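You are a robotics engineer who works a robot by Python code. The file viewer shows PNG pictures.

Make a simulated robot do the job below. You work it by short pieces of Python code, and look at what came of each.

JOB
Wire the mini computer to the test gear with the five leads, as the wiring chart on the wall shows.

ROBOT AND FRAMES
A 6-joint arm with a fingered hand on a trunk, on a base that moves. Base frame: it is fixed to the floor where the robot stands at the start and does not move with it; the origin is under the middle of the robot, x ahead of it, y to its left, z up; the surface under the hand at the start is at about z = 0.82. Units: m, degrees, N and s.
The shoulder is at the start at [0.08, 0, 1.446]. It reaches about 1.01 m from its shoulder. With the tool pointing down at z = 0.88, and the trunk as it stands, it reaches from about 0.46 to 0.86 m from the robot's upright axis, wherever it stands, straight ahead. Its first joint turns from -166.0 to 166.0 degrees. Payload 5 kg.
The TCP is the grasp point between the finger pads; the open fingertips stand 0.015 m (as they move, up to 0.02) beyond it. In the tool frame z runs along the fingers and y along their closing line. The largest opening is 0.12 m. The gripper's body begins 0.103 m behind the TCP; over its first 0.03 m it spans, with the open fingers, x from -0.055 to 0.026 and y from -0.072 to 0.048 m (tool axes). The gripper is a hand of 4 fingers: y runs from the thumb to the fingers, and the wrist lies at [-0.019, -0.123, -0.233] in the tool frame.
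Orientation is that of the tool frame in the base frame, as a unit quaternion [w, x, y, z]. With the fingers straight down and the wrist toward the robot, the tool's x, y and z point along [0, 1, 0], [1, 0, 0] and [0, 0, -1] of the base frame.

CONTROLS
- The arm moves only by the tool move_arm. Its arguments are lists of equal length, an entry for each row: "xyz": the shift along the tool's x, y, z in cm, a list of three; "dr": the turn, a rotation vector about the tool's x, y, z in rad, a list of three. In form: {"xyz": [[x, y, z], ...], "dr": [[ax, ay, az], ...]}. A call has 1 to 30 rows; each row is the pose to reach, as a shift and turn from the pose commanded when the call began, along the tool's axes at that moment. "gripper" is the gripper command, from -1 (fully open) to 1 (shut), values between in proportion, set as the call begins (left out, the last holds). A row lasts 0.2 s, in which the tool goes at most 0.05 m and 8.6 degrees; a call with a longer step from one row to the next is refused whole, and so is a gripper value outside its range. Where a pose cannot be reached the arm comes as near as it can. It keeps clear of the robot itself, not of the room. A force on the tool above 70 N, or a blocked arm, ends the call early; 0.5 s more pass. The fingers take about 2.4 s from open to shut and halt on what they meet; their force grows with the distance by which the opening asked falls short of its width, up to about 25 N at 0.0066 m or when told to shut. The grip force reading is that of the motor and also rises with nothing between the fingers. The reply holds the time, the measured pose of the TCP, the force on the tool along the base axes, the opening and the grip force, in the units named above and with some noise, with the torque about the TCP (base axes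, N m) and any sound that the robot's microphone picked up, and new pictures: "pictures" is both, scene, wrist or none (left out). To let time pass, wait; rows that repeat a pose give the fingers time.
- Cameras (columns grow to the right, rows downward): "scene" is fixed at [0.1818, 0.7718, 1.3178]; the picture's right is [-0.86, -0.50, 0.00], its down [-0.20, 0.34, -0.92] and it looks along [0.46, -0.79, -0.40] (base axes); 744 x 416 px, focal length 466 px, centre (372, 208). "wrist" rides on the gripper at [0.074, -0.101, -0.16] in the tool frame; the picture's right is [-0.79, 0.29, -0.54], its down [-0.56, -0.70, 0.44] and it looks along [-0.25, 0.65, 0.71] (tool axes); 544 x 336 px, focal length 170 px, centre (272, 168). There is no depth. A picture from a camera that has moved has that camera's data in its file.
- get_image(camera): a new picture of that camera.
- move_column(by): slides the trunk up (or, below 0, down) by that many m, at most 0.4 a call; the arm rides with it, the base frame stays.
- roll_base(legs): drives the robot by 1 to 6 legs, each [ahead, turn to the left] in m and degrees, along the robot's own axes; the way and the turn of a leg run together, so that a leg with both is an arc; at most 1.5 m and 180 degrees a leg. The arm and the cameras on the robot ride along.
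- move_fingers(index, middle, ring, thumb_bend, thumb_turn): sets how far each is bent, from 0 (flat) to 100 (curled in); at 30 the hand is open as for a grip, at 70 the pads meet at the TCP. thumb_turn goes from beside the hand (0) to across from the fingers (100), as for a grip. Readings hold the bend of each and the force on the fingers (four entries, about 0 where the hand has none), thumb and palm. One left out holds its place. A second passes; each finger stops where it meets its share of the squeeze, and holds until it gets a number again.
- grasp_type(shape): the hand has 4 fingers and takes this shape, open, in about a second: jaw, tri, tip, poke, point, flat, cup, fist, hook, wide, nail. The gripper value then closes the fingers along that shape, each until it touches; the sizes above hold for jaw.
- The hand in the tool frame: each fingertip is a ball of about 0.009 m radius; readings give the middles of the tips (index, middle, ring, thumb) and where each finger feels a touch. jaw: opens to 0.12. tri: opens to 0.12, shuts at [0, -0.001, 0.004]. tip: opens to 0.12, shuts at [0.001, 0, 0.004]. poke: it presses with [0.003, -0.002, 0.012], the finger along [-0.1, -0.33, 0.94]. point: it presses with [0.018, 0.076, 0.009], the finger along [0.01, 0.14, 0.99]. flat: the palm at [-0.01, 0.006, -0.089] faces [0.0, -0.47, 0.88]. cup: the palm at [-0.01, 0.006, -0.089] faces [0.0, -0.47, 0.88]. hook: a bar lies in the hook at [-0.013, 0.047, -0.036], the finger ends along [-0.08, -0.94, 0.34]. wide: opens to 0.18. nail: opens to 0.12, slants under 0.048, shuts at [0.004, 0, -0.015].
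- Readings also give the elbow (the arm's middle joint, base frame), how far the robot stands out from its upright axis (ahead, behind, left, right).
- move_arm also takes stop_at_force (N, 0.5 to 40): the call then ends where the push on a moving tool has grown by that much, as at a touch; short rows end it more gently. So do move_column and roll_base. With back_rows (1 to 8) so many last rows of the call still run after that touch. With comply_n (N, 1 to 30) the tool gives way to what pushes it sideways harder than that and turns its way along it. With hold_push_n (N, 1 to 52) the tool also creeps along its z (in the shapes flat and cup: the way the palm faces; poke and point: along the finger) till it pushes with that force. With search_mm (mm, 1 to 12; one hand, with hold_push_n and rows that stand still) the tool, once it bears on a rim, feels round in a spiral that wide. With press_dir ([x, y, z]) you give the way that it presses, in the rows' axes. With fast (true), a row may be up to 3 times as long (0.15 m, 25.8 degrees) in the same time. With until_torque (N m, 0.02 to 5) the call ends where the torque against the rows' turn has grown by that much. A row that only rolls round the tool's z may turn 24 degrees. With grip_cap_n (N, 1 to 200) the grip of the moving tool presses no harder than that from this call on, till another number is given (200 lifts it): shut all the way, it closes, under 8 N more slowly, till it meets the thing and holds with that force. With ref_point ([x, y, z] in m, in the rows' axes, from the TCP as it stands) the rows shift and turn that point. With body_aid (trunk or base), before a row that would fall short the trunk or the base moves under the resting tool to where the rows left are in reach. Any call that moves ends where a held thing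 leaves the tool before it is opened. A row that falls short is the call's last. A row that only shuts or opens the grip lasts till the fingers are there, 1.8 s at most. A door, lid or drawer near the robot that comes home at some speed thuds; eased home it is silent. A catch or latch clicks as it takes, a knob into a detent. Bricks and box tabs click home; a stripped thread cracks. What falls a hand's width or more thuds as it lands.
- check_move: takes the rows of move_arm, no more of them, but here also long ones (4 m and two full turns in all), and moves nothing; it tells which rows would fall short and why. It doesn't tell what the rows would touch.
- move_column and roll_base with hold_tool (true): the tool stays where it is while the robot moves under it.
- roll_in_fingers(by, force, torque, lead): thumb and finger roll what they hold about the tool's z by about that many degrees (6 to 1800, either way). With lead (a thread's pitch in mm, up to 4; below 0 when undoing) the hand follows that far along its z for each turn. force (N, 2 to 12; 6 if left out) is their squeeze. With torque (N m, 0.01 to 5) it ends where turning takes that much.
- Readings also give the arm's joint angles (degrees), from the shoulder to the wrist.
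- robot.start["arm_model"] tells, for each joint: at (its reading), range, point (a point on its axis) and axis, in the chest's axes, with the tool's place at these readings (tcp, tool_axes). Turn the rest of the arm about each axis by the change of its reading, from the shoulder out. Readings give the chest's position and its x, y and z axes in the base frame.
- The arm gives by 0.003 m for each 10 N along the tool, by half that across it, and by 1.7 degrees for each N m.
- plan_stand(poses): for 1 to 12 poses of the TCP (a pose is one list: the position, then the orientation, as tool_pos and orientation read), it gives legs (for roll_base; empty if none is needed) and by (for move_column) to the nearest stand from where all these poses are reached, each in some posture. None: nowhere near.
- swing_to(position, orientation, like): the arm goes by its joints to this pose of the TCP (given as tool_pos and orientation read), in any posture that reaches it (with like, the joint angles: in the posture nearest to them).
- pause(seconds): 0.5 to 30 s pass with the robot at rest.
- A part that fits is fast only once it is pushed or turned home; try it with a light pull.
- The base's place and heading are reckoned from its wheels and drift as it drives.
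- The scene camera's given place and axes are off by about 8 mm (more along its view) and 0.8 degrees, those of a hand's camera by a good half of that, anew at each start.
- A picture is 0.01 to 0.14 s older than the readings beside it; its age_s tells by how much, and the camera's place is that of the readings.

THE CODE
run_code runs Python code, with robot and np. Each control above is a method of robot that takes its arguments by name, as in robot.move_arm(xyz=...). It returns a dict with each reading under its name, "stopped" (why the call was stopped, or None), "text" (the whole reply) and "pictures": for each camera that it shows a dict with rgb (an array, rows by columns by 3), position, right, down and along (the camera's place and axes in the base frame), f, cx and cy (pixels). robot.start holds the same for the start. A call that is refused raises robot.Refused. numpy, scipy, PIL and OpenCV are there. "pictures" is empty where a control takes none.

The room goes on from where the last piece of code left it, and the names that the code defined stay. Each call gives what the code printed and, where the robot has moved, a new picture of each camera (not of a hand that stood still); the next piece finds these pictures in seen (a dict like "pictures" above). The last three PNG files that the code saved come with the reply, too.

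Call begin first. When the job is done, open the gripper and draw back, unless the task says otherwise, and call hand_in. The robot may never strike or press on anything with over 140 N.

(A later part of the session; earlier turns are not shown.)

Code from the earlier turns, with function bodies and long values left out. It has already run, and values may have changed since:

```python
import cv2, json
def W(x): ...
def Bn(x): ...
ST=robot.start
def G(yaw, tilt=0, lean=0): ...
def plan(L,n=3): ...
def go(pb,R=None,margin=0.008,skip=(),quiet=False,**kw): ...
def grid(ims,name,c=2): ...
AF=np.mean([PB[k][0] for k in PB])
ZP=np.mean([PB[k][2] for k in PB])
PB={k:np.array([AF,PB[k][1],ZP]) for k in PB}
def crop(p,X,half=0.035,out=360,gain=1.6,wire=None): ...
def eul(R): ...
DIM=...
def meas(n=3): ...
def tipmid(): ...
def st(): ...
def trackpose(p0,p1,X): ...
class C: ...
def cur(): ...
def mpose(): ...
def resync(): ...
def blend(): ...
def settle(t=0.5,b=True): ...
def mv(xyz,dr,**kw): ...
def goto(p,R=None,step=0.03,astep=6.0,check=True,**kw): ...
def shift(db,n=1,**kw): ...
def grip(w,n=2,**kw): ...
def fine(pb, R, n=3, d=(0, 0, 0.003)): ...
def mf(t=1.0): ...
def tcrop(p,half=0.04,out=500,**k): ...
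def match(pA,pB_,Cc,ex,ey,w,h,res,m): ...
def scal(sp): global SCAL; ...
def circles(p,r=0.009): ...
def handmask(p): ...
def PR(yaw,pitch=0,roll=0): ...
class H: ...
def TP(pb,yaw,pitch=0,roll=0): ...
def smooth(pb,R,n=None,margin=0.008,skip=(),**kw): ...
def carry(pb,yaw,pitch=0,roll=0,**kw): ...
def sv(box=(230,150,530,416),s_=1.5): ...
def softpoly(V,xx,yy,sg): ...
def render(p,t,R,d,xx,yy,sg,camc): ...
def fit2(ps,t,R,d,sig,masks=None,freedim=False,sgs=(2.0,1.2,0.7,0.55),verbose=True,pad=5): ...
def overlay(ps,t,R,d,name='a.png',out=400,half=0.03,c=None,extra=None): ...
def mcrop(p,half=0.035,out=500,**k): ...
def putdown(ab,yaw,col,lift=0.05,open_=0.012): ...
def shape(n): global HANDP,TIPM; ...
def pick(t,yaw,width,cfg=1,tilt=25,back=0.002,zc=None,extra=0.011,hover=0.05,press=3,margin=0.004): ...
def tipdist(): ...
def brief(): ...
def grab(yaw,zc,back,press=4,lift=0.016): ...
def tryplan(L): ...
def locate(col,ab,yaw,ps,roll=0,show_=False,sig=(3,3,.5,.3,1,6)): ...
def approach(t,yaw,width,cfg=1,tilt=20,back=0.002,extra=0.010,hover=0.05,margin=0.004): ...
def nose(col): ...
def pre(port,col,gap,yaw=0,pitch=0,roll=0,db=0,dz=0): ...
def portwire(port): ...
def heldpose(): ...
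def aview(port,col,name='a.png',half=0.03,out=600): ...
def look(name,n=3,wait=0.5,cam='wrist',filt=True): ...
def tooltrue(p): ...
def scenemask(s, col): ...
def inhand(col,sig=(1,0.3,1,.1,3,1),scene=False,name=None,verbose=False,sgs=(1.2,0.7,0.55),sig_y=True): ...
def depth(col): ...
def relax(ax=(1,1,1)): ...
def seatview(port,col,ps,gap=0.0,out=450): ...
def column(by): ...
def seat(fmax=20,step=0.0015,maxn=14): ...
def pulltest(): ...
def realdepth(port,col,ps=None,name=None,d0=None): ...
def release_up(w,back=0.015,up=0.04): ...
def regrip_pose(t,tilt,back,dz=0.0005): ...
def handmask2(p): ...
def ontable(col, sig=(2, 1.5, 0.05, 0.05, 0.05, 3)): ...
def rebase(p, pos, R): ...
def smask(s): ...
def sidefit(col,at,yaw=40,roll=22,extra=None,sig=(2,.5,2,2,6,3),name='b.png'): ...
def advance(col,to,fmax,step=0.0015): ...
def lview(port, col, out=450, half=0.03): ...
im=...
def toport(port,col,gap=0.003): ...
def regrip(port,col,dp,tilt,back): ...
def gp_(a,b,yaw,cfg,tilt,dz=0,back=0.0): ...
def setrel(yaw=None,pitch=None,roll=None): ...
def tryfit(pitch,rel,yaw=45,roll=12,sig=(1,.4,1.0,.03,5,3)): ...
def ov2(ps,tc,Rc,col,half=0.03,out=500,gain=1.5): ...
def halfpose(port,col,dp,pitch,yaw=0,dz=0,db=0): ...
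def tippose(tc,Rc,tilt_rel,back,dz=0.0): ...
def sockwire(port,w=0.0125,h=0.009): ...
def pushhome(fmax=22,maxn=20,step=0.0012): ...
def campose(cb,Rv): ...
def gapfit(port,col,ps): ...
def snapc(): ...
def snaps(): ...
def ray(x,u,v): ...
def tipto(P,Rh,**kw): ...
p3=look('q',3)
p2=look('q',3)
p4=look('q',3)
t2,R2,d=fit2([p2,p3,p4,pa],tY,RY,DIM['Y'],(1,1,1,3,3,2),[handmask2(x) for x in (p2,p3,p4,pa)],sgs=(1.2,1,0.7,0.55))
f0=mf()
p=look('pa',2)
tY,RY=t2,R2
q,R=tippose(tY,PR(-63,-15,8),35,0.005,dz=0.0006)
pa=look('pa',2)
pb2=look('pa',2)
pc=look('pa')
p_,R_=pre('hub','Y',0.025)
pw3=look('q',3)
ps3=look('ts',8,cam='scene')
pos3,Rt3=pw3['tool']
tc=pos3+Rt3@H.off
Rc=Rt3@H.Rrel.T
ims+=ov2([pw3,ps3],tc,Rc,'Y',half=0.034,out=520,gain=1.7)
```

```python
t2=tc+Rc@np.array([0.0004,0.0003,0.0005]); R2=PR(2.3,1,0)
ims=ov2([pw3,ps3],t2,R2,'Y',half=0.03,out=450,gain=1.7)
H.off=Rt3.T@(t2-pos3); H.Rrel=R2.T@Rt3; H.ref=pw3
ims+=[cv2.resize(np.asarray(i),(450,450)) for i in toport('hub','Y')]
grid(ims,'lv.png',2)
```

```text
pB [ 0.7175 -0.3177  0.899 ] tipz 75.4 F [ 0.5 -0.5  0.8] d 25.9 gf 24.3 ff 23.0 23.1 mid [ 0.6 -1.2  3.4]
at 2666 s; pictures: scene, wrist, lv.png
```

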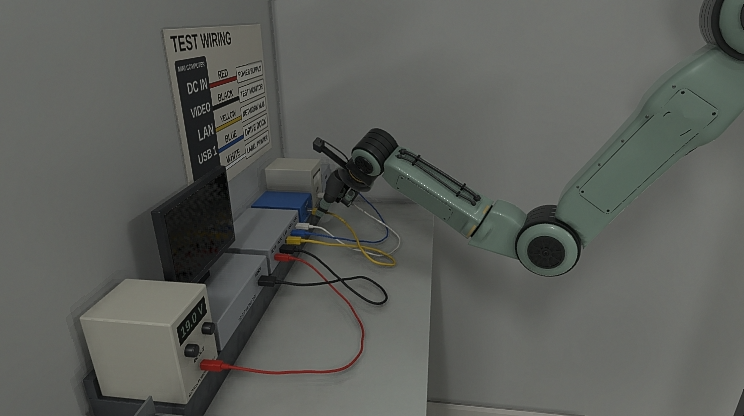

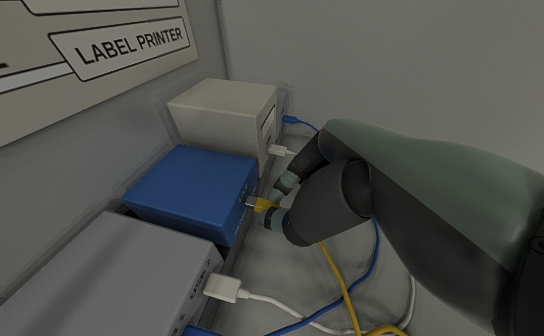

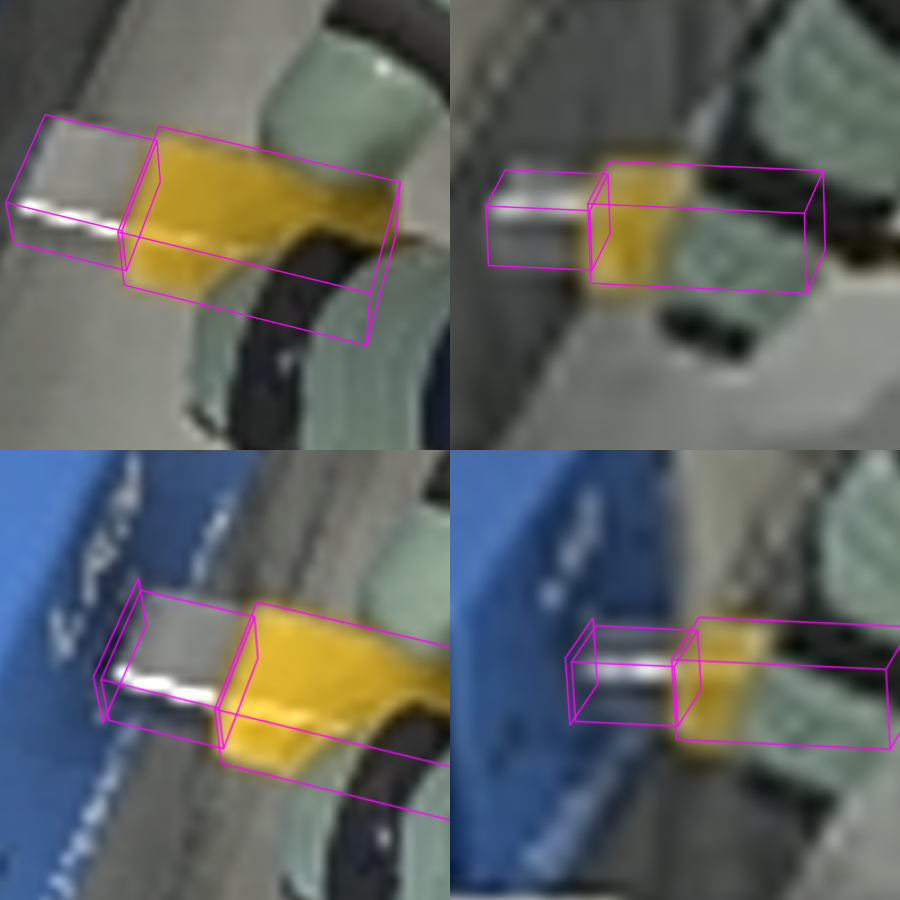

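```python
advance('Y',5.5,4.5)
ims=lview('hub','Y',out=450)
print(mf()); brief(); print(ST.get('touch'))
grid(ims,'lv.png',2)
```

```text
[(0.9, (-0.3, -0.1, -0.8)), (2.4, (-1.3, -0.2, -0.5)), (3.9, (-2.3, -0.6, -0.3)), (5.4, (-3.3, -0.9, -0.6))]
hand says depth 5.5
[-3.2632 -0.7097 -0.92  ]
pB [ 0.7238 -0.3175  0.8988] tipz 75.2 F [-3.3 -0.7 -0.9] d 25.9 gf 24.9 ff 23.9 23.7 mid [ 0.6 -1.2  3.4]
[[0.0021, 0.0074, 0.0046], None, None, [0.0009, -0.0074, 0.0038]]
at 2672 s; pictures: scene, wrist, lv.png
```

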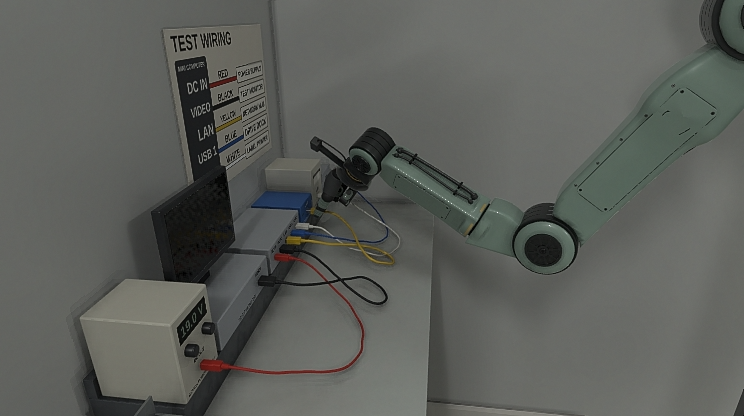

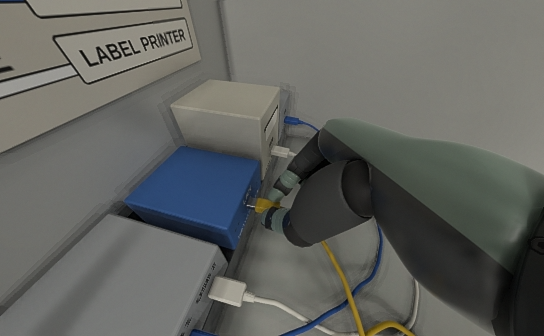

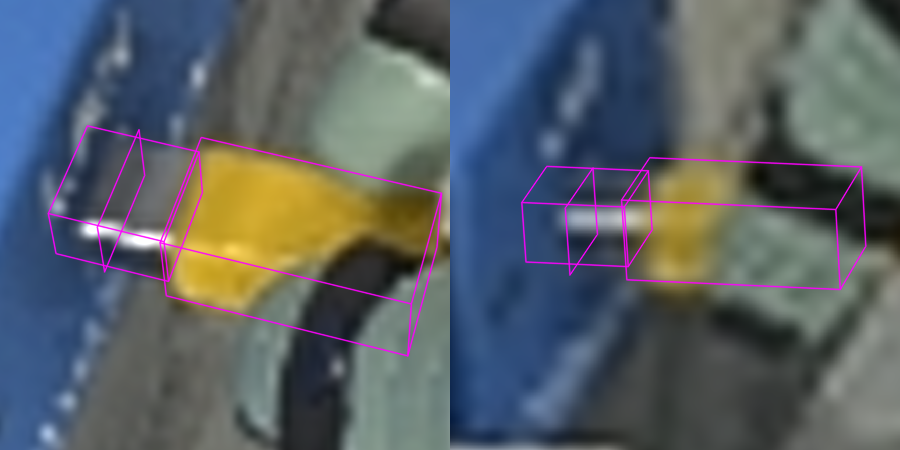

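```python
r=pushhome(19,20,0.0013)
brief()
ims=lview('hub','Y',out=450)
print('heard' in ST['text'])
grid(ims,'lv.png',2)
```

```text
>> heard: snap
[[-4.1, -0.7, -0.6], [-3.5, -0.3, -0.8], [-4.9, -0.6, -0.2], [-6.2, 0.1, -0.4], [-8.9, 0.3, -0.2], [-10.3, -0.0, 0.1], [-11.7, 1.3, 0.5], [-13.8, 1.8, 0.4], [-15.8, 0.8, 0.8], [-10.9, 0.4, 1.5], ['heard: snap']]
pB [ 0.7368 -0.3165  0.8988] tipz 74.7 F [-10.9   0.4   1.5] d 25.6 gf 25.0 ff 23.8 25.0 mid [ 0.2 -1.   3.8]
hand says depth 13.1
False
at 2686 s; pictures: scene, wrist, lv.png
```

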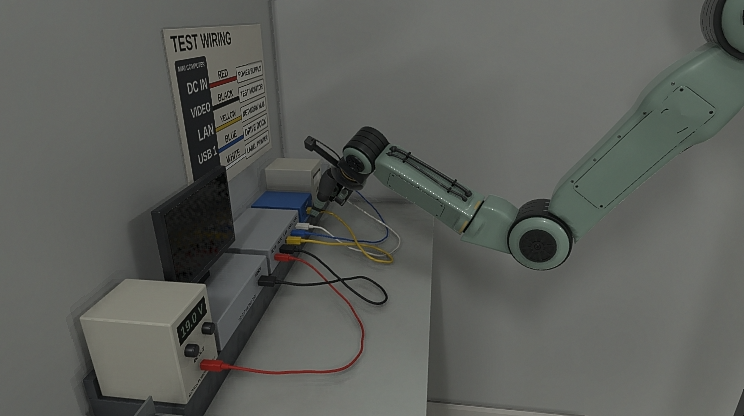

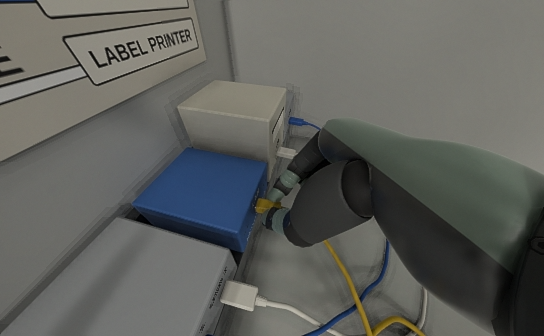

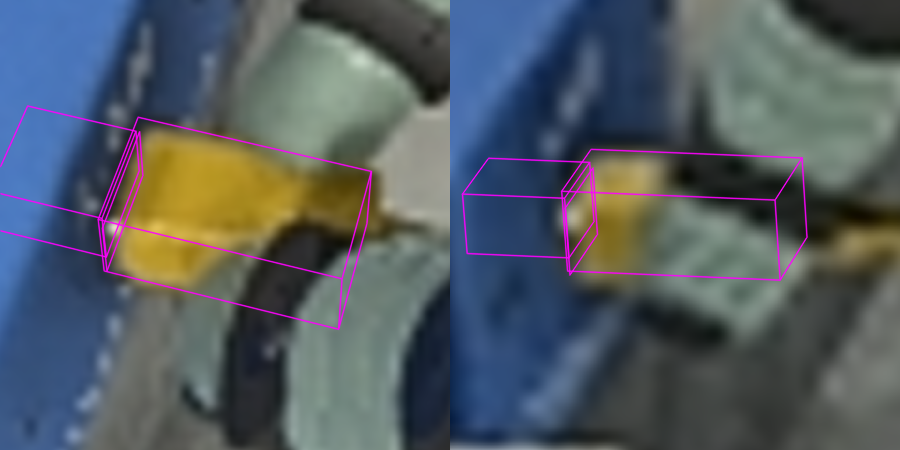

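```python
import inspect
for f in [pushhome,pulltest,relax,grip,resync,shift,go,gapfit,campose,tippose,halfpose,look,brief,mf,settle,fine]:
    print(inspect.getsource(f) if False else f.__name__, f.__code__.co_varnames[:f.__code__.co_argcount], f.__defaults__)
r=robot.pause(seconds=0.5)
print(r['text'])
```

```text
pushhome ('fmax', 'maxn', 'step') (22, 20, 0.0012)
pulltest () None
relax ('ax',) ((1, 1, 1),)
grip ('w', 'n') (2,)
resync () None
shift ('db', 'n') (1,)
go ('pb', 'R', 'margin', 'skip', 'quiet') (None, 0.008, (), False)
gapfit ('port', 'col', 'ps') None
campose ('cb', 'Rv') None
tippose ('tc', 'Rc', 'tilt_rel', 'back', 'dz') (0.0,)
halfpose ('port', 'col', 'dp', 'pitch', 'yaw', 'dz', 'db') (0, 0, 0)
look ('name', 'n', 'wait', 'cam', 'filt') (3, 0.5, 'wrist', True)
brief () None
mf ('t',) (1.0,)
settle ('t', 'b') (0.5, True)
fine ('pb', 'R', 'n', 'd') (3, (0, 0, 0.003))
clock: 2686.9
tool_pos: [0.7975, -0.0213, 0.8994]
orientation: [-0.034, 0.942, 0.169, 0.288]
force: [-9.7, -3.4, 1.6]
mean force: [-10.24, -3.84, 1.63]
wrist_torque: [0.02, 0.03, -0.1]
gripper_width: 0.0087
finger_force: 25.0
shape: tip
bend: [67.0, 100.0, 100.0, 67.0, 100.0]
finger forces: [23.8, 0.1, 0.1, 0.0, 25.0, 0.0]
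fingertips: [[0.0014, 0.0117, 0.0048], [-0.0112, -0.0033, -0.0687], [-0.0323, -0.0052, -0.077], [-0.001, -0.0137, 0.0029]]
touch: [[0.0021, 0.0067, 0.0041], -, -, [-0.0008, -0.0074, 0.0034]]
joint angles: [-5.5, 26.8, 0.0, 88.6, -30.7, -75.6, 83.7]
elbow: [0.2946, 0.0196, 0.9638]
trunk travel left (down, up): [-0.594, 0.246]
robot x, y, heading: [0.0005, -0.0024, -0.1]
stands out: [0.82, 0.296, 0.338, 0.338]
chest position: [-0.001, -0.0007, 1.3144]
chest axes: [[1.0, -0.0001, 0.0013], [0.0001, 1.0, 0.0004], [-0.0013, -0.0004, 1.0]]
at 2687 s; pictures: scene, wrist
```

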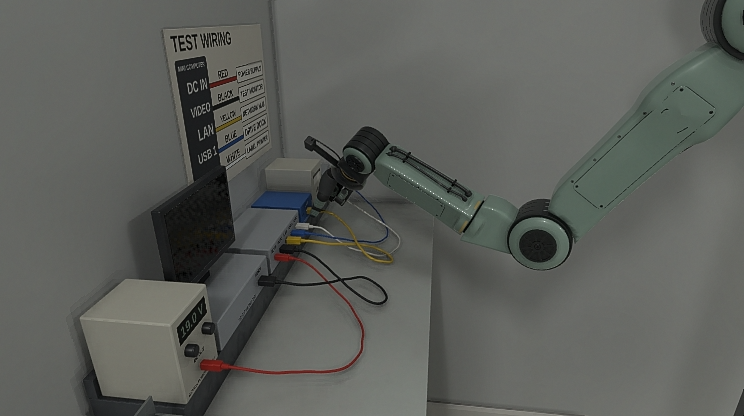

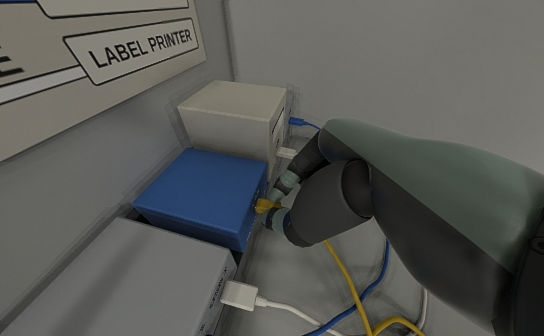

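```python
pulltest(); brief()
```

```text
pull [4.7 0.  0.4] moved [ 0.2 -0.4 -0.2]
pB [ 0.7327 -0.3171  0.9   ] tipz 76.3 F [0.3 0.2 0.4] d 26.0 gf 25.3 ff 24.1 24.3 mid [ 0.8 -1.3  3.8]
at 2697 s; pictures: scene, wrist
```

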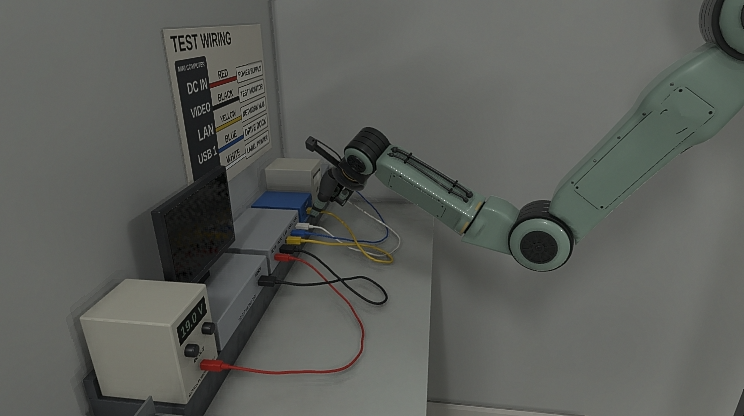

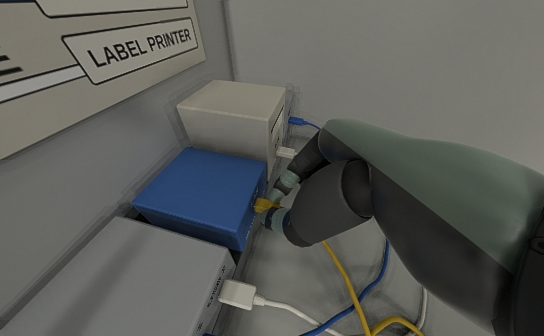

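```python
grip(0.019,3); resync(); brief(); shift((-0.004,0,0.015),3); brief(); shift((-0.02,0,0.03),3); brief()
r=robot.pause(seconds=0.5); print(r['tool_pos'], r['orientation'], r['joint angles'] if 'joint angles' in r else r.keys())
```

```text
pB [ 0.7304 -0.3172  0.8997] tipz 75.1 F [0.2 0.1 0.3] d 38.1 gf 0.1 ff 0.0 0.0 mid [ 0.8 -0.5  4.9]
pB [ 0.7264 -0.3172  0.9147] tipz 90.1 F [-0.3 -0.8  0.1] d 38.1 gf 0.1 ff 0.1 0.1 mid [ 0.8 -0.5  4.9]
pB [ 0.7064 -0.3172  0.9447] tipz 120.1 F [-0.1 -0.8 -0.6] d 38.1 gf 0.0 ff 0.1 0.0 mid [ 0.8 -0.5  4.9]
[0.7751, -0.0292, 0.9454] [-0.035, 0.941, 0.171, 0.29] [-4.7, 26.1, 0.0, 98.1, -29.1, -82.6, 78.5]
at 2701 s; pictures: scene, wrist
```

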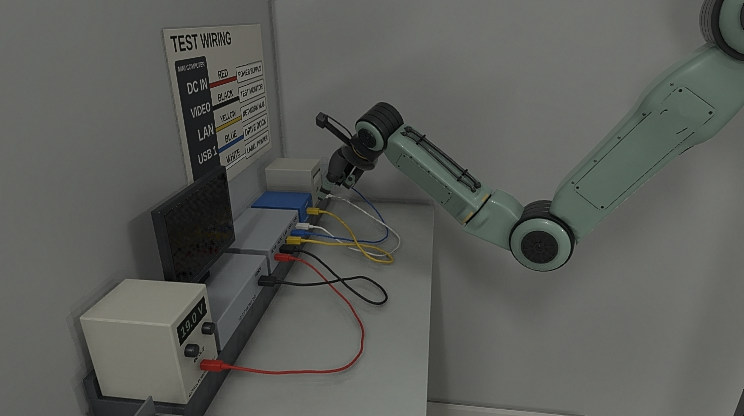

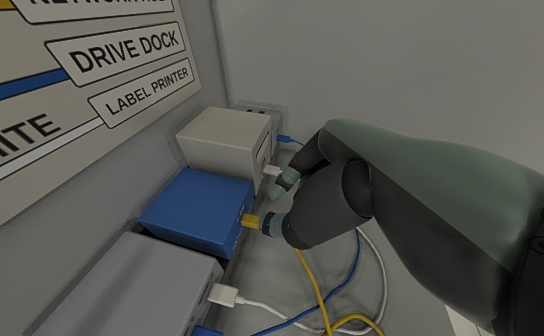

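```python
Rv=G(0,8,0)
for b in (-0.3159,-0.26,-0.24,-0.161):
    p=campose((0.750,b,1.12),Rv); print(b,p)
    try: print(plan([(p,Rv)],8))
    except Exception as e: print(e)
print(PB, AF, ZP)
```

```text
-0.3159 [ 0.699  -0.4169  0.9513]
[ 0.699 -0.417  0.951] [  3.  45.   0.  74. -30. -94.  59.] err 0.0 [(0.042, 'index', 'prn'), (0.043, 'tips', 'prn'), (0.044, 'thumb', 'prn'), (0.049, 'tips', 'low'), (0.054, 'index', 'dock'), (0.055, 'thumb', 'low'), (0.055, 'tips', 'dock'), (0.057, 'index', 'low')]
None
-0.26 [ 0.699  -0.361   0.9513]
[ 0.699 -0.361  0.951] [ -2.  42.   0.  80. -32. -98.  61.] err 0.0 [(0.042, 'index', 'prn'), (0.043, 'tips', 'prn'), (0.049, 'tips', 'low'), (0.054, 'thumb', 'prn'), (0.055, 'thumb', 'low'), (0.057, 'index', 'low'), (0.061, 'curled', 'prn'), (0.079, 'palm', 'prn')]
None
-0.24 [ 0.699  -0.341   0.9513]
[ 0.699 -0.341  0.951] [  -4.   41.    0.   81.  -33. -100.   62.] err 0.0 [(0.042, 'index', 'prn'), (0.045, 'tips', 'prn'), (0.049, 'tips', 'low'), (0.055, 'thumb', 'low'), (0.057, 'index', 'low'), (0.061, 'curled', 'prn'), (0.067, 'thumb', 'prn'), (0.079, 'palm', 'prn')]
None
-0.161 [ 0.699  -0.262   0.9513]
[ 0.699 -0.262  0.951] [ -11.   38.    0.   87.  -36. -106.   66.] err 0.0 [(0.049, 'tips', 'low'), (0.055, 'thumb', 'low'), (0.057, 'index', 'low'), (0.08, 'index', 'prn'), (0.081, 'tips', 'rail'), (0.085, 'curled', 'low'), (0.09, 'thumb', 'rail'), (0.092, 'curled', 'prn')]
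None
{'psu': array([0.7528, 0.2035, 0.8957]), 'mon': array([ 0.7528, -0.0063,  0.8957]), 'dc': array([ 0.7528, -0.0911,  0.8957]), 'vid': array([ 0.7528, -0.1261,  0.8957]), 'lan': array([ 0.7528, -0.161 ,  0.8957]), 'u1': array([ 0.7528, -0.196 ,  0.8957]), 'u2': array([ 0.7528, -0.231 ,  0.8957]), 'hub': array([ 0.7528, -0.3159,  0.8957]), 'prn': array([ 0.7528, -0.4189,  0.8957]), 'dock': array([ 0.7528, -0.5183,  0.8957])} 0.7528159774984744 0.8957207276313662
at 2701 s; pictures: none, as the robot has not moved
```

```python
shift((-0.008,0,0.02),2)
go(campose((0.750,-0.3159,1.12),Rv),Rv); settle()
ph=look('hubv',4)
c1=gapfit('hub','Y',[ph])
go(campose((0.750,-0.161,1.12),Rv),Rv); settle()
pl=look('lanv',4)
c2=gapfit('lan','Y',[pl])
grid(c1+c2,'gaps.png',2)
```

```text
t 2703.2 pB [ 0.7016 -0.4157  0.949 ] F [-0.1 -0.4  0. ] T [ 0.    0.03 -0.02] w 0.0189 gf 0.0 ff [0.0, 0.0, 0.0, 0.0, 0.0, 0.0] q [2.7, 45.1, 0.0, 72.8, -29.7, -93.7, 59.4] elbB [ 0.362 -0.162  1.052] stop None
hub Y dx [-0.22 -0.02  0.01] [0.9 0.  0. ]
t 2705.9 pB [ 0.6973 -0.2626  0.9509] F [0.8 0.1 0.1] T [-0.04  0.01  0.01] w 0.0189 gf 0.1 ff [0.1, 0.0, 0.0, 0.1, 0.1, 0.0] q [-11.2, 37.8, 0.0, 86.9, -36.6, -105.4, 65.7] elbB [ 0.348 -0.083  1.014] stop None
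lan Y dx [-0.13 -0.97 -0.01] [ 3.1 -0.3 -0. ]
at 2707 s; pictures: scene, wrist, gaps.png
```

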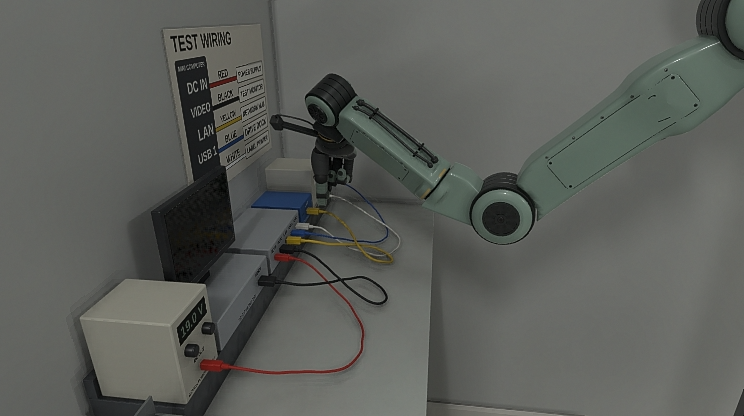

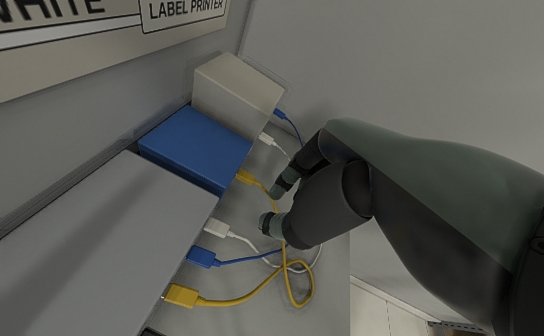

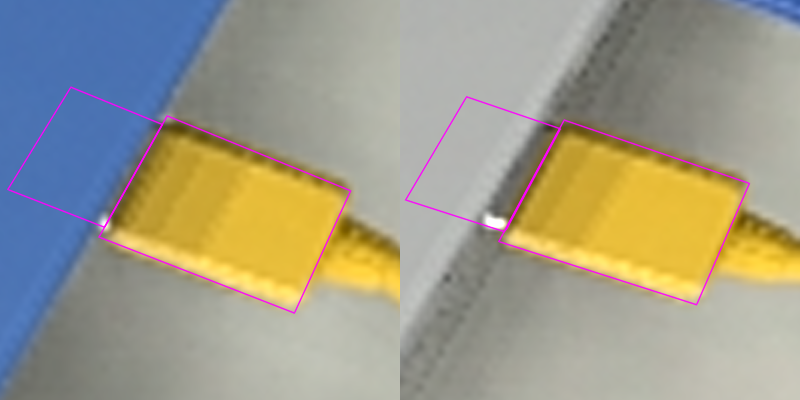

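```python
print(DIM)
t,R=halfpose('lan','Y',0.0128,0,2.0)
print(t,eul(R))
for tl in (25,30,35):
    pb,Rg=tippose(t,R,tl,0.006,0.0)
    print(tl,pb,eul(Rg) if False else '')
    plan([(pb+np.array([-0.01,0,0.03]),Rg),(pb,Rg)],4)
import dis
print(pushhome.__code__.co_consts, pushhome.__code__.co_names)
```

```text
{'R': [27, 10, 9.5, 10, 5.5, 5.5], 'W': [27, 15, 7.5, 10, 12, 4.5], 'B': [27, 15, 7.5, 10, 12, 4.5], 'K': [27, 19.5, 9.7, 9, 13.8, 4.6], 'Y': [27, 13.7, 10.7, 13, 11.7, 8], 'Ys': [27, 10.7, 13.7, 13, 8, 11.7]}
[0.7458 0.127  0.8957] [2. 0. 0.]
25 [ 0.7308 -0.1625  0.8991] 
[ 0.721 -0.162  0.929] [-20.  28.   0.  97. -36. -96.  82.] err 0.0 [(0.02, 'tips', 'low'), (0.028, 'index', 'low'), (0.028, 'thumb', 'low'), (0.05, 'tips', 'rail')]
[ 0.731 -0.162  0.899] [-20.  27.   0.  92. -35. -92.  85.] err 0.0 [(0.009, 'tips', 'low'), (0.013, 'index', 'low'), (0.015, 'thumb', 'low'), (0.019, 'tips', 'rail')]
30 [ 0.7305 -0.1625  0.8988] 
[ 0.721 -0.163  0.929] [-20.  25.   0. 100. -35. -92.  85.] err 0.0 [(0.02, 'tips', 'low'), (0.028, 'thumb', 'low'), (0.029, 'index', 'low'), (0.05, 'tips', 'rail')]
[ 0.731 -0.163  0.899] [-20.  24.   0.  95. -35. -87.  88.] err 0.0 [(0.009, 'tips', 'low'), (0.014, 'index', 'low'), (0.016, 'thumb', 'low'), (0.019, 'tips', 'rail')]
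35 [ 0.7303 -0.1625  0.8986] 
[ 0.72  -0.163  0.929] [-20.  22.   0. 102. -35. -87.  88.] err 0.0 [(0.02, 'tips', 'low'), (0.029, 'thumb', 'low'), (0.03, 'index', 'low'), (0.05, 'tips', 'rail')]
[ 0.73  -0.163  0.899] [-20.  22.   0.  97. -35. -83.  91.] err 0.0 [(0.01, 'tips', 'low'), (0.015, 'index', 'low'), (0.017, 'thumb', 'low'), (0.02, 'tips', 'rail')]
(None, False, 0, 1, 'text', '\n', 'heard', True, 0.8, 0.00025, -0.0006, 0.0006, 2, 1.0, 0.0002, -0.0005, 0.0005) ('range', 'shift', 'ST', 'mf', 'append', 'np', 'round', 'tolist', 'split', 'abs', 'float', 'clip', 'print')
at 2707 s; pictures: none, as the robot has not moved
```

```python
pb,Rg=tippose(t,R,30,0.007,0.0)
print(pb)
grip(0.0155,3)
go(pb+np.array([-0.008,0,0.04]),Rg); settle()
go(pb+np.array([-0.002,0,0.016]),Rg); settle(); brief()
p=look('lanh',3)
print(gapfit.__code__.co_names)
c=gapfit('lan','Y',[p])
from PIL import Image
im=Image.fromarray(p['rgb']).crop((200,140,340,260)).resize((980,840),Image.LANCZOS); im.save('z.png')
```

```text
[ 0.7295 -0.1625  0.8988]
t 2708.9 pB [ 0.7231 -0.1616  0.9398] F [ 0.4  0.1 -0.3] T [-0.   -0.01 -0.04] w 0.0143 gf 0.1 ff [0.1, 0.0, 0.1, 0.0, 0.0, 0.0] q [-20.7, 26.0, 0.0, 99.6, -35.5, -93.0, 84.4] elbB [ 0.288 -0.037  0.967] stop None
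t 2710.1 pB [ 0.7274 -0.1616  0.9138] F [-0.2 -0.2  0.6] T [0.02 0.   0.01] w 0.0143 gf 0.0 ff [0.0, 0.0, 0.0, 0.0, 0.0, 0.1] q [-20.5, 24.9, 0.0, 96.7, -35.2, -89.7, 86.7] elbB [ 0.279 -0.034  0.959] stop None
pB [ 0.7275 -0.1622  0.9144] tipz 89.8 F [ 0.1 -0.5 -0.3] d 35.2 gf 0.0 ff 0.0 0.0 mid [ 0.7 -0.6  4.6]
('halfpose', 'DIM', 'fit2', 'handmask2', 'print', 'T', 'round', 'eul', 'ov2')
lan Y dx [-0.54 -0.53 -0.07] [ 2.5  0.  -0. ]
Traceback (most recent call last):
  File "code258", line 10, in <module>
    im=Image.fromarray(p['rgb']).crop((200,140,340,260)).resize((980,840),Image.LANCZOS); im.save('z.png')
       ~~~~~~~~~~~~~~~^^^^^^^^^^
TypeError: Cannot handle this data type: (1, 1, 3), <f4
at 2711 s; pictures: scene, wrist
```

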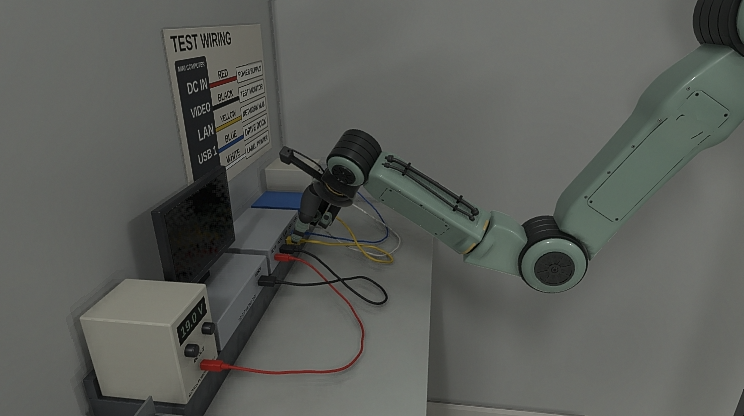

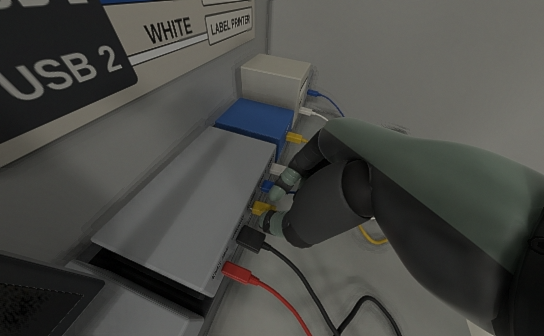

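```python
grip(0.0143,4); settle(); brief()
for dz in (0.008,0.005,0.0025,0.0):
    go(pb+np.array([0,0,dz]),Rg,quiet=True,margin=0.004); settle(); brief()
    F=mf(0.5)
    if np.linalg.norm(F)>4: print('contact',F); break
```

```text
pB [ 0.7274 -0.1619  0.9141] tipz 89.4 F [-0.1 -0.1 -0.3] d 35.2 gf 0.0 ff 0.1 0.1 mid [ 0.7 -0.6  4.6]
pB [ 0.7295 -0.1625  0.9068] tipz 82.1 F [-0.2  0.1  0.4] d 35.2 gf 0.0 ff 0.1 0.0 mid [ 0.7 -0.6  4.6]
pB [ 0.7294 -0.1627  0.9039] tipz 79.2 F [0.1 0.1 0.1] d 35.2 gf 0.1 ff 0.0 0.1 mid [ 0.7 -0.6  4.6]
pB [ 0.7296 -0.1625  0.9015] tipz 76.5 F [-0.2  0.4  0.5] d 32.4 gf 0.1 ff 0.5 0.3 mid [ 0.7 -0.1  5. ]
pB [ 0.7297 -0.1623  0.899 ] tipz 74.2 F [0.3 0.8 1.8] d 32.8 gf 0.1 ff 2.0 1.3 mid [ 1.  -0.5  5. ]
at 2719 s; pictures: scene, wrist
```

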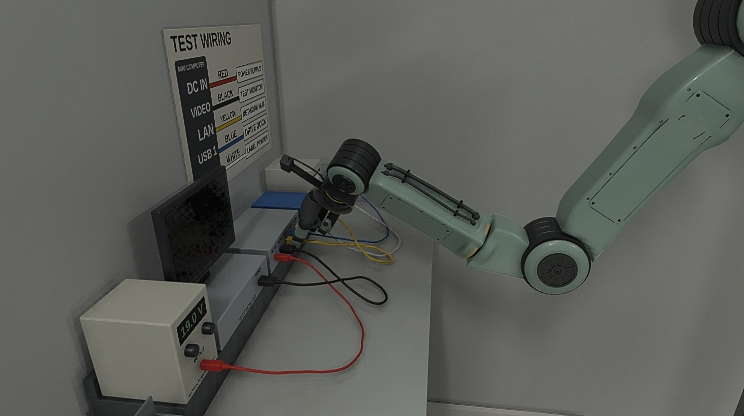

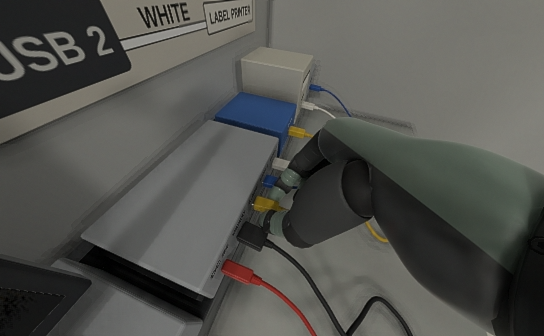

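```python
r=robot.move_arm(xyz=[[0,0,0]]*6,dr=[[0,0,0]]*6,gripper=1,grip_cap_n=25)
print(r['text'])
settle(); brief(); print(mf(1.0))
print(ST.keys())
```

```text
clock: 2721.2
tool_pos: [0.7379, 0.1231, 0.9]
orientation: [-0.055, 0.945, 0.198, 0.256]
force: [2.1, 1.5, 0.1]
mean force: [0.3, 1.04, 0.44]
wrist_torque: [0.01, 0.0, -0.05]
gripper_width: 0.009
finger_force: 25.3
shape: tip
bend: [67.0, 100.0, 100.0, 67.0, 100.0]
finger forces: [23.7, 0.0, 0.0, 0.0, 24.2, 0.1]
fingertips: [[0.0024, 0.0119, 0.005], [-0.0101, -0.0037, -0.0689], [-0.0337, -0.0067, -0.0779], [0.0003, -0.0131, 0.0034]]
touch: [[0.0019, 0.0063, 0.0036], -, -, [0.0001, -0.0066, 0.0033]]
joint angles: [-20.4, 24.1, 0.0, 95.2, -35.2, -87.4, 88.2]
elbow: [0.2679, 0.0691, 0.9564]
joints allow a turn about the tool's z of: [60.0, -220.0]
trunk travel left (down, up): [-0.594, 0.246]
robot x, y, heading: [0.0005, -0.0024, -0.1]
stands out: [0.759, 0.296, 0.338, 0.338]
chest position: [0.0005, 0.001, 1.3137]
chest axes: [[1.0, 0.0, -0.0004], [0.0, 1.0, -0.0003], [0.0004, 0.0003, 1.0]]
pB [ 0.7298 -0.1623  0.8992] tipz 75.2 F [1.8 0.6 0.1] d 25.1 gf 25.2 ff 23.7 24.2 mid [ 1.3 -0.6  4.2]
[2.1958 0.8172 0.14  ]
dict_keys(['stopped', 'text', 'clock', 'tool_pos', 'orientation', 'force', 'mean force', 'wrist_torque', 'gripper_width', 'finger_force', 'shape', 'bend', 'finger forces', 'fingertips', 'touch', 'joint angles', 'elbow', 'trunk travel left (down, up)', 'robot x, y, heading', 'stands out', 'chest position', 'chest axes', 'pictures'])
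at 2723 s; pictures: scene, wrist
```

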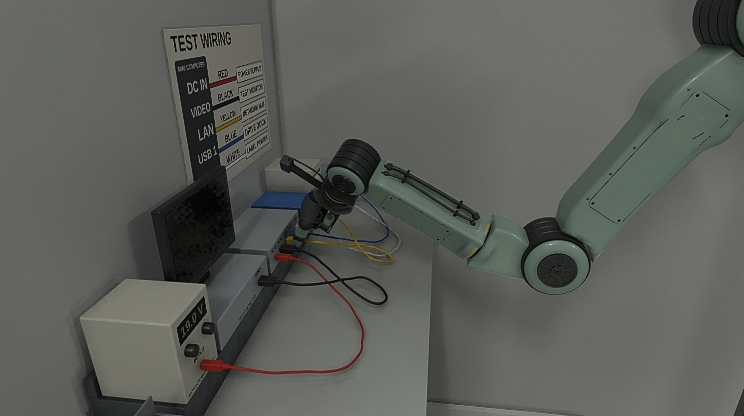

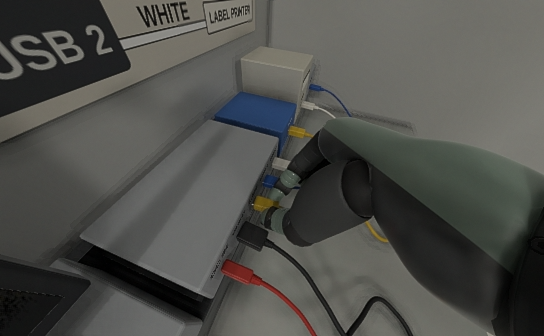

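```python
def pos():
    return Bn(np.array(ST['tool_pos']))
def probe(d,n=1,t=0.8):
    shift(d,n); F=mf(t); p=pos(); tips=np.array(ST['fingertips']); mid=(tips[0]+tips[3])/2
    snd=[l for l in ST['text'].split('\n') if 'heard' in l]
    print(np.round(p*1000,1),np.round(F,1),np.round(mid*1000,1),ST['wrist_torque'],snd)
    return F
probe((0,0,0))
for i in range(4):
    F=probe((0,0.0005,0))
    if abs(F[1])>3.5: break
k=i+1
for i in range(k+3):
    F=probe((0,-0.0005,0))
    if F[1]>3.5: break
print(k,i+1)
```

```text
[ 730.2 -162.1  900. ] [2.3 0.7 0.3] [ 1.3 -0.6  4.2] [-0.02, -0.04, -0.05] []
[ 730.2 -162.1  900. ] [ 2.4  0.4 -0.1] [ 1.3 -0.6  4.2] [-0.01, 0.0, -0.03] []
[ 730.1 -161.9  900.1] [ 3.1 -0.6  0.1] [ 1.4 -0.1  4.3] [-0.01, -0.02, -0.07] []
[ 730.1 -161.9  900.1] [ 2.8 -0.9  0.1] [ 1.4 -0.1  4.3] [-0.03, -0.01, -0.02] []
[ 729.7 -162.1  899.3] [ 2.4 -1.2 -0.1] [ 1.8 -0.8  3.8] [-0.04, -0.02, -0.04] []
[ 729.9 -162.3  899.5] [ 0.2 -0.5  0.2] [ 1.8 -0.8  3.8] [-0.03, 0.01, -0.04] []
[ 729.8 -162.4  899.7] [ 1.7 -0.3  0.1] [ 1.8 -0.8  3.8] [-0.04, 0.0, -0.02] []
[ 729.7 -162.4  899.7] [ 2.1 -0.4  0. ] [ 1.8 -0.8  3.8] [-0.02, 0.01, -0.04] []
[ 729.8 -162.7  899.8] [1.4 1.5 0.1] [ 1.1 -1.6  3.3] [-0.04, 0.01, -0.05] []
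[ 729.7 -163.8  899.8] [ 1.8  1.9 -0.1] [ 1.1 -1.6  3.3] [-0.05, 0.0, 0.0] []
[ 729.6 -163.8  899.8] [ 1.7  2.4 -0. ] [ 1.1 -1.6  3.3] [-0.02, 0.0, -0.02] []
[ 729.6 -164.2  899.5] [1.5 4.2 0.1] [ 1.1 -1.6  3.3] [0.0, 0.0, -0.01] []
4 7
at 2737 s; pictures: scene, wrist
```

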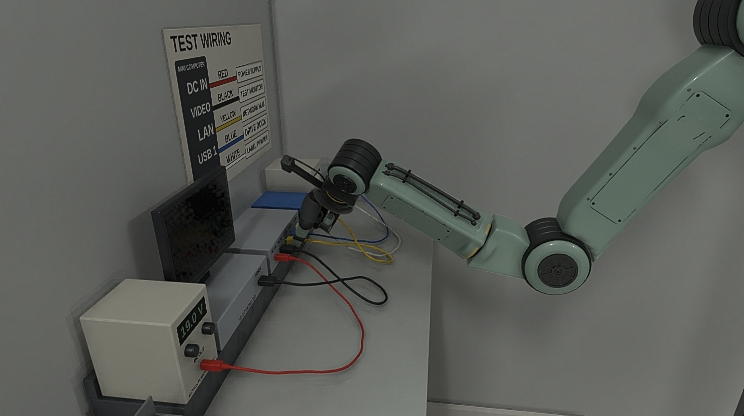

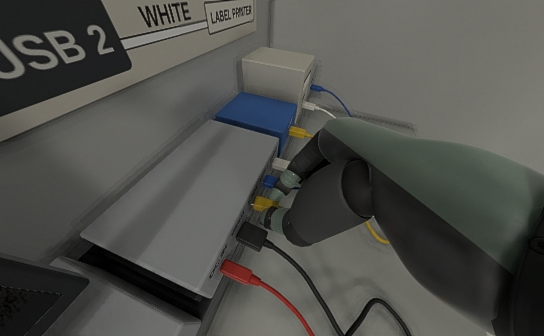

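```python
probe((0,0.0014,0)); probe((0,0.0014,0))
def push2(fmax=20,maxn=18,step=0.001,fb0=0.0,fz0=0.0):
    d=np.array([step,0,0])
    for i in range(maxn):
        shift(d,1); txt=ST['text']; F=mf(0.6); txt+=ST['text']
        tips=np.array(ST['fingertips']); mid=(tips[0]+tips[3])/2
        snd=[l for l in txt.split('\n') if 'heard' in l]
        print(np.round(pos()*1000,1),np.round(F,1),np.round(mid*1000,1),round(np.linalg.norm(tips[0]-tips[3])*1000,1),ST['wrist_torque'],snd)
        if snd: return True
        if -F[0]>fmax: return False
        d=np.array([step,np.clip((F[1]-fb0)*0.0003,-0.0006,0.0006) if abs(F[1]-fb0)>0.6 else 0,np.clip((F[2]-fz0)*0.0002,-0.0005,0.0005) if abs(F[2]-fz0)>0.8 else 0])
    return False
print(push2(19,18,0.001))
```

```text
[ 729.7 -164.1  899.6] [1.7 3.4 0. ] [ 1.1 -1.6  3.3] [0.0, 0.02, 0.01] []
[ 729.5 -163.8  899.7] [2.4 1.3 0.2] [ 1.1 -1.6  3.3] [-0.01, -0.04, -0.03] []
[ 729.6 -163.3  899.5] [ 1.1 -1.2 -0.2] [ 1.6 -0.4  3.6] 28.7 [-0.02, 0.0, -0.07] []
[ 730.  -163.4  899.9] [-1.6 -1.1  0. ] [1.4 0.1 4. ] 27.4 [-0.01, 0.04, -0.04] []
[ 729.4 -163.8  899.9] [-5.5  1.  -0.3] [1.4 0.1 4. ] 27.4 [-0.02, 0.04, -0.08] []
[ 729.8 -163.7  900. ] [-7.2 -0.1 -0.2] [1.4 0.1 4. ] 27.4 [-0.02, 0.05, -0.08] []
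[ 729.8 -163.7  900. ] [-7.6 -0.4  0. ] [1.4 0.1 4. ] 27.4 [0.01, 0.02, -0.05] []
[ 730.6 -162.8  900.3] [-10.2  -0.6   0.2] [1.  0.2 3.8] 27.4 [-0.05, 0.01, -0.07] []
[ 730.9 -162.8  900.7] [-12.9  -0.7   0.2] [ 1.  -0.1  3.6] 28.1 [-0.02, 0.01, -0.1] []
[ 731.5 -162.4  901.3] [-13.4   0.6  -0.3] [ 1.  -0.1  3.6] 28.1 [-0.02, 0.02, -0.07] []
>> heard: snap
[ 733.9 -163.3  900.4] [-13.2  -1.1  -0. ] [ 1.  -0.1  3.6] 28.1 [-0.03, 0.01, -0.07] ['heard: snapclock: 2748.1']
True
at 2748 s; pictures: scene, wrist
```

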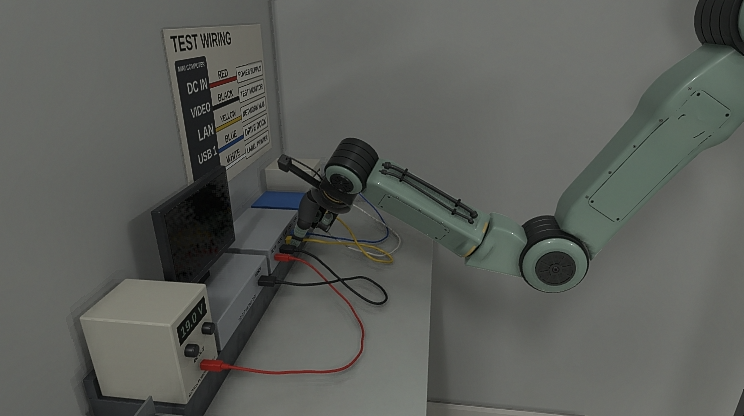

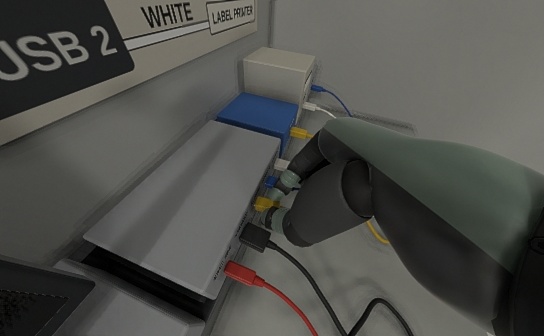

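```python
pulltest(); brief()
```

```text
pull [1.1 0.3 0.6] moved [-0.1  0.4 -0.9]
pB [ 0.7308 -0.1617  0.8982] tipz 74.6 F [ 0.3 -0.3 -0. ] d 26.5 gf 24.7 ff 23.1 22.9 mid [ 1.8 -0.5  4.1]
at 2758 s; pictures: scene, wrist
```

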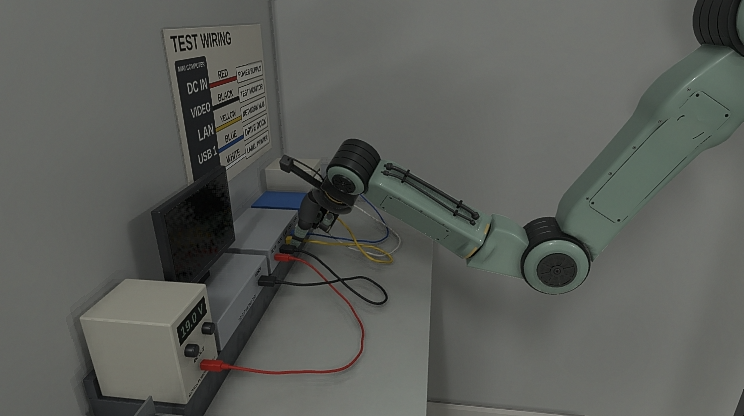

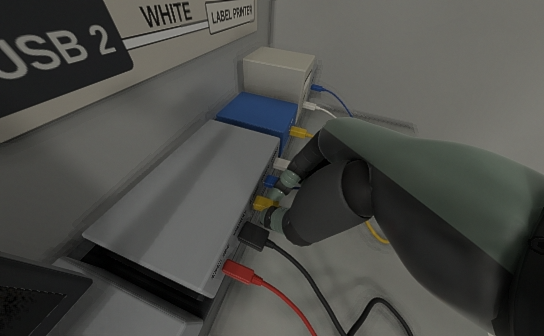

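```python
for i in range(6):
    F=probe((-0.0008,0,0))
    if F[0]>3.8: break
print('push')
print(push2(10,14,0.001))
```

```text
[ 731.2 -161.6  899.2] [ 2.  -0.  -0.1] [ 1.8 -0.5  4.1] [0.05, -0.05, -0.01] []
[ 731.2 -161.6  899.2] [2.8 0.3 0.6] [ 1.8 -0.5  4.1] [0.0, 0.01, 0.01] []
[ 731.1 -161.6  899.3] [ 4.8  0.  -0.2] [ 1.8 -0.5  4.1] [0.02, 0.01, 0.0] []
push
[ 731.1 -161.2  899.4] [ 3.7 -1.  -0.1] [ 1.8 -0.5  4.1] 26.5 [0.0, -0.01, -0.03] []
[ 731.1 -161.2  899.4] [ 3.7 -0.8 -0.4] [ 1.8 -0.5  4.1] 26.5 [-0.01, -0.02, -0.03] []
[ 731.6 -161.9  899.6] [ 0.8  0.8 -0.3] [ 1.2 -0.5  4. ] 26.6 [0.03, -0.01, 0.01] []
[ 730.2 -162.   900.4] [0.3 0.1 0.3] [ 1.2 -0.5  4. ] 26.6 [0.0, 0.01, 0.01] []
[ 730.5 -161.9  900.4] [-2.6  0.  -0.2] [ 1.2 -0.5  4. ] 26.6 [0.0, 0.01, -0.01] []
[ 731.8 -164.1  899.6] [-5.2 -0.3  1. ] [1.3 0.  4.4] 25.5 [0.0, 0.02, -0.02] []
[ 732.1 -164.   899.8] [-7.1 -0.2  0.2] [0.3 0.  4.2] 25.7 [-0.02, 0.0, -0.04] []
[ 732.9 -164.   899.6] [-10.4   1.    0.2] [0.3 0.  4.2] 25.7 [-0.02, 0.02, -0.09] []
False
at 2769 s; pictures: scene, wrist
```

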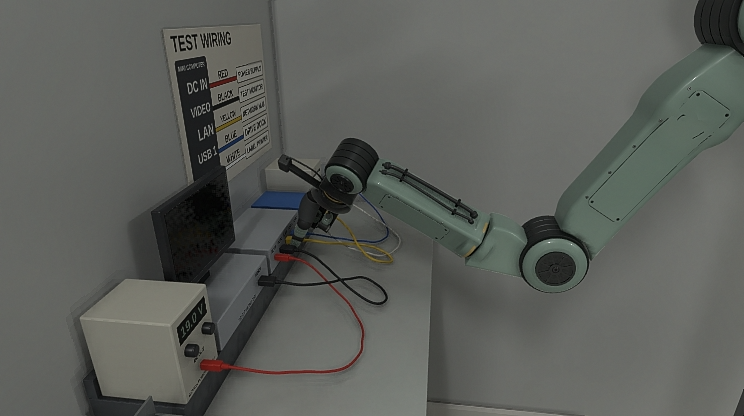

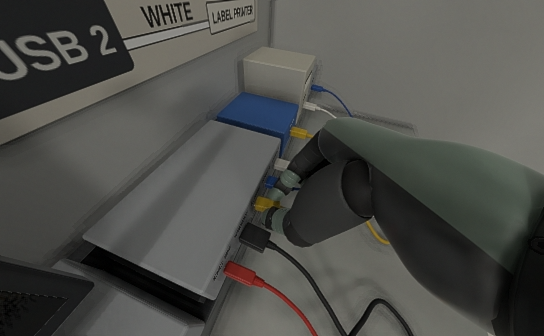

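```python
relax(); brief()
grip(0.0150,4); settle(); brief(); resync()
for i in range(3):
    shift((-0.0005,0,0.004),1); settle(); brief()
shift((-0.004,0,0.015),3); shift((-0.015,0,0.03),3); brief()
```

```text
pB [ 0.7305 -0.1618  0.8982] tipz 74.3 F [ 1.  -0.  -0.3] d 26.4 gf 25.4 ff 23.4 23.5 mid [ 1.5 -0.4  4.2]
pB [ 0.7311 -0.1628  0.8997] tipz 76.2 F [-0.8 -1.1  0.6] d 31.7 gf 0.9 ff 0.9 1.6 mid [ 1.2 -1.2  3.6]
pB [ 0.7308 -0.1629  0.9034] tipz 78.9 F [-0.4  0.2 -0.3] d 33.3 gf 0.0 ff 0.0 0.2 mid [0.6 0.1 4.4]
pB [ 0.7296 -0.1627  0.9078] tipz 83.2 F [ 0.2 -0.1 -0.2] d 33.3 gf 0.0 ff 0.0 0.0 mid [0.6 0.1 4.4]
pB [ 0.7293 -0.1624  0.9118] tipz 87.3 F [-0.  -0.1  0.2] d 33.3 gf 0.0 ff 0.1 0.0 mid [0.6 0.1 4.4]
pB [ 0.7103 -0.1624  0.9568] tipz 132.3 F [ 0.4  0.  -0.5] d 33.3 gf 0.1 ff 0.0 0.0 mid [0.6 0.1 4.4]
at 2782 s; pictures: scene, wrist
```

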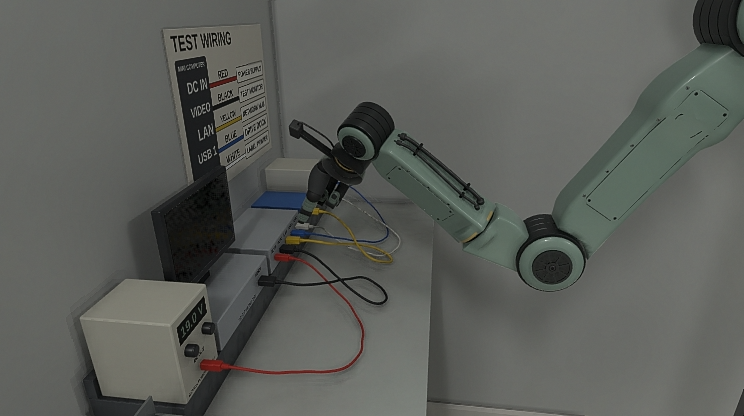

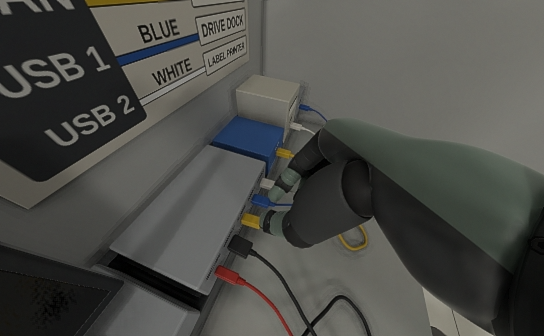

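```python
for b in (-0.47,-0.40,-0.23,-0.161,-0.10):
    p=campose((0.750,b,1.12),Rv); print(b)
    plan([(p,Rv)],4)
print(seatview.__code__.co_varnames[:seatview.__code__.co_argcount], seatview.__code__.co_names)
```

```text
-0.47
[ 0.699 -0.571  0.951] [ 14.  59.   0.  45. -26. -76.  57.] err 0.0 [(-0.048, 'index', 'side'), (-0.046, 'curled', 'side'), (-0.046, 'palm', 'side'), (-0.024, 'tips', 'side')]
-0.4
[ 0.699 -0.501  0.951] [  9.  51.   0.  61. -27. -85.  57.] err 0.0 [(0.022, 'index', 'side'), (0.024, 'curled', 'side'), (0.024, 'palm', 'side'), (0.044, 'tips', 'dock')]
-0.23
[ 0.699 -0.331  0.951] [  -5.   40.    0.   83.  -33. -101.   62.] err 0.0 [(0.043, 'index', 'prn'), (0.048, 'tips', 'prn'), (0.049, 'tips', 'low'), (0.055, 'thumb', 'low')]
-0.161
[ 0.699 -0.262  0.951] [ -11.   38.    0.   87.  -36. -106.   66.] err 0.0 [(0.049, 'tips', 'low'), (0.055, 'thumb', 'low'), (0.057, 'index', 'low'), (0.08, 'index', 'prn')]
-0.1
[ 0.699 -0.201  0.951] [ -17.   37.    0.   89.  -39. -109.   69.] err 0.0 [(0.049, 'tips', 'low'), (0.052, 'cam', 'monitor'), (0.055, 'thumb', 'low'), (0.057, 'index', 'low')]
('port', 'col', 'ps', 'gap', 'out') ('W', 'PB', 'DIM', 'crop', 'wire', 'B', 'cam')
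at 2782 s; pictures: none, as the robot has not moved
```

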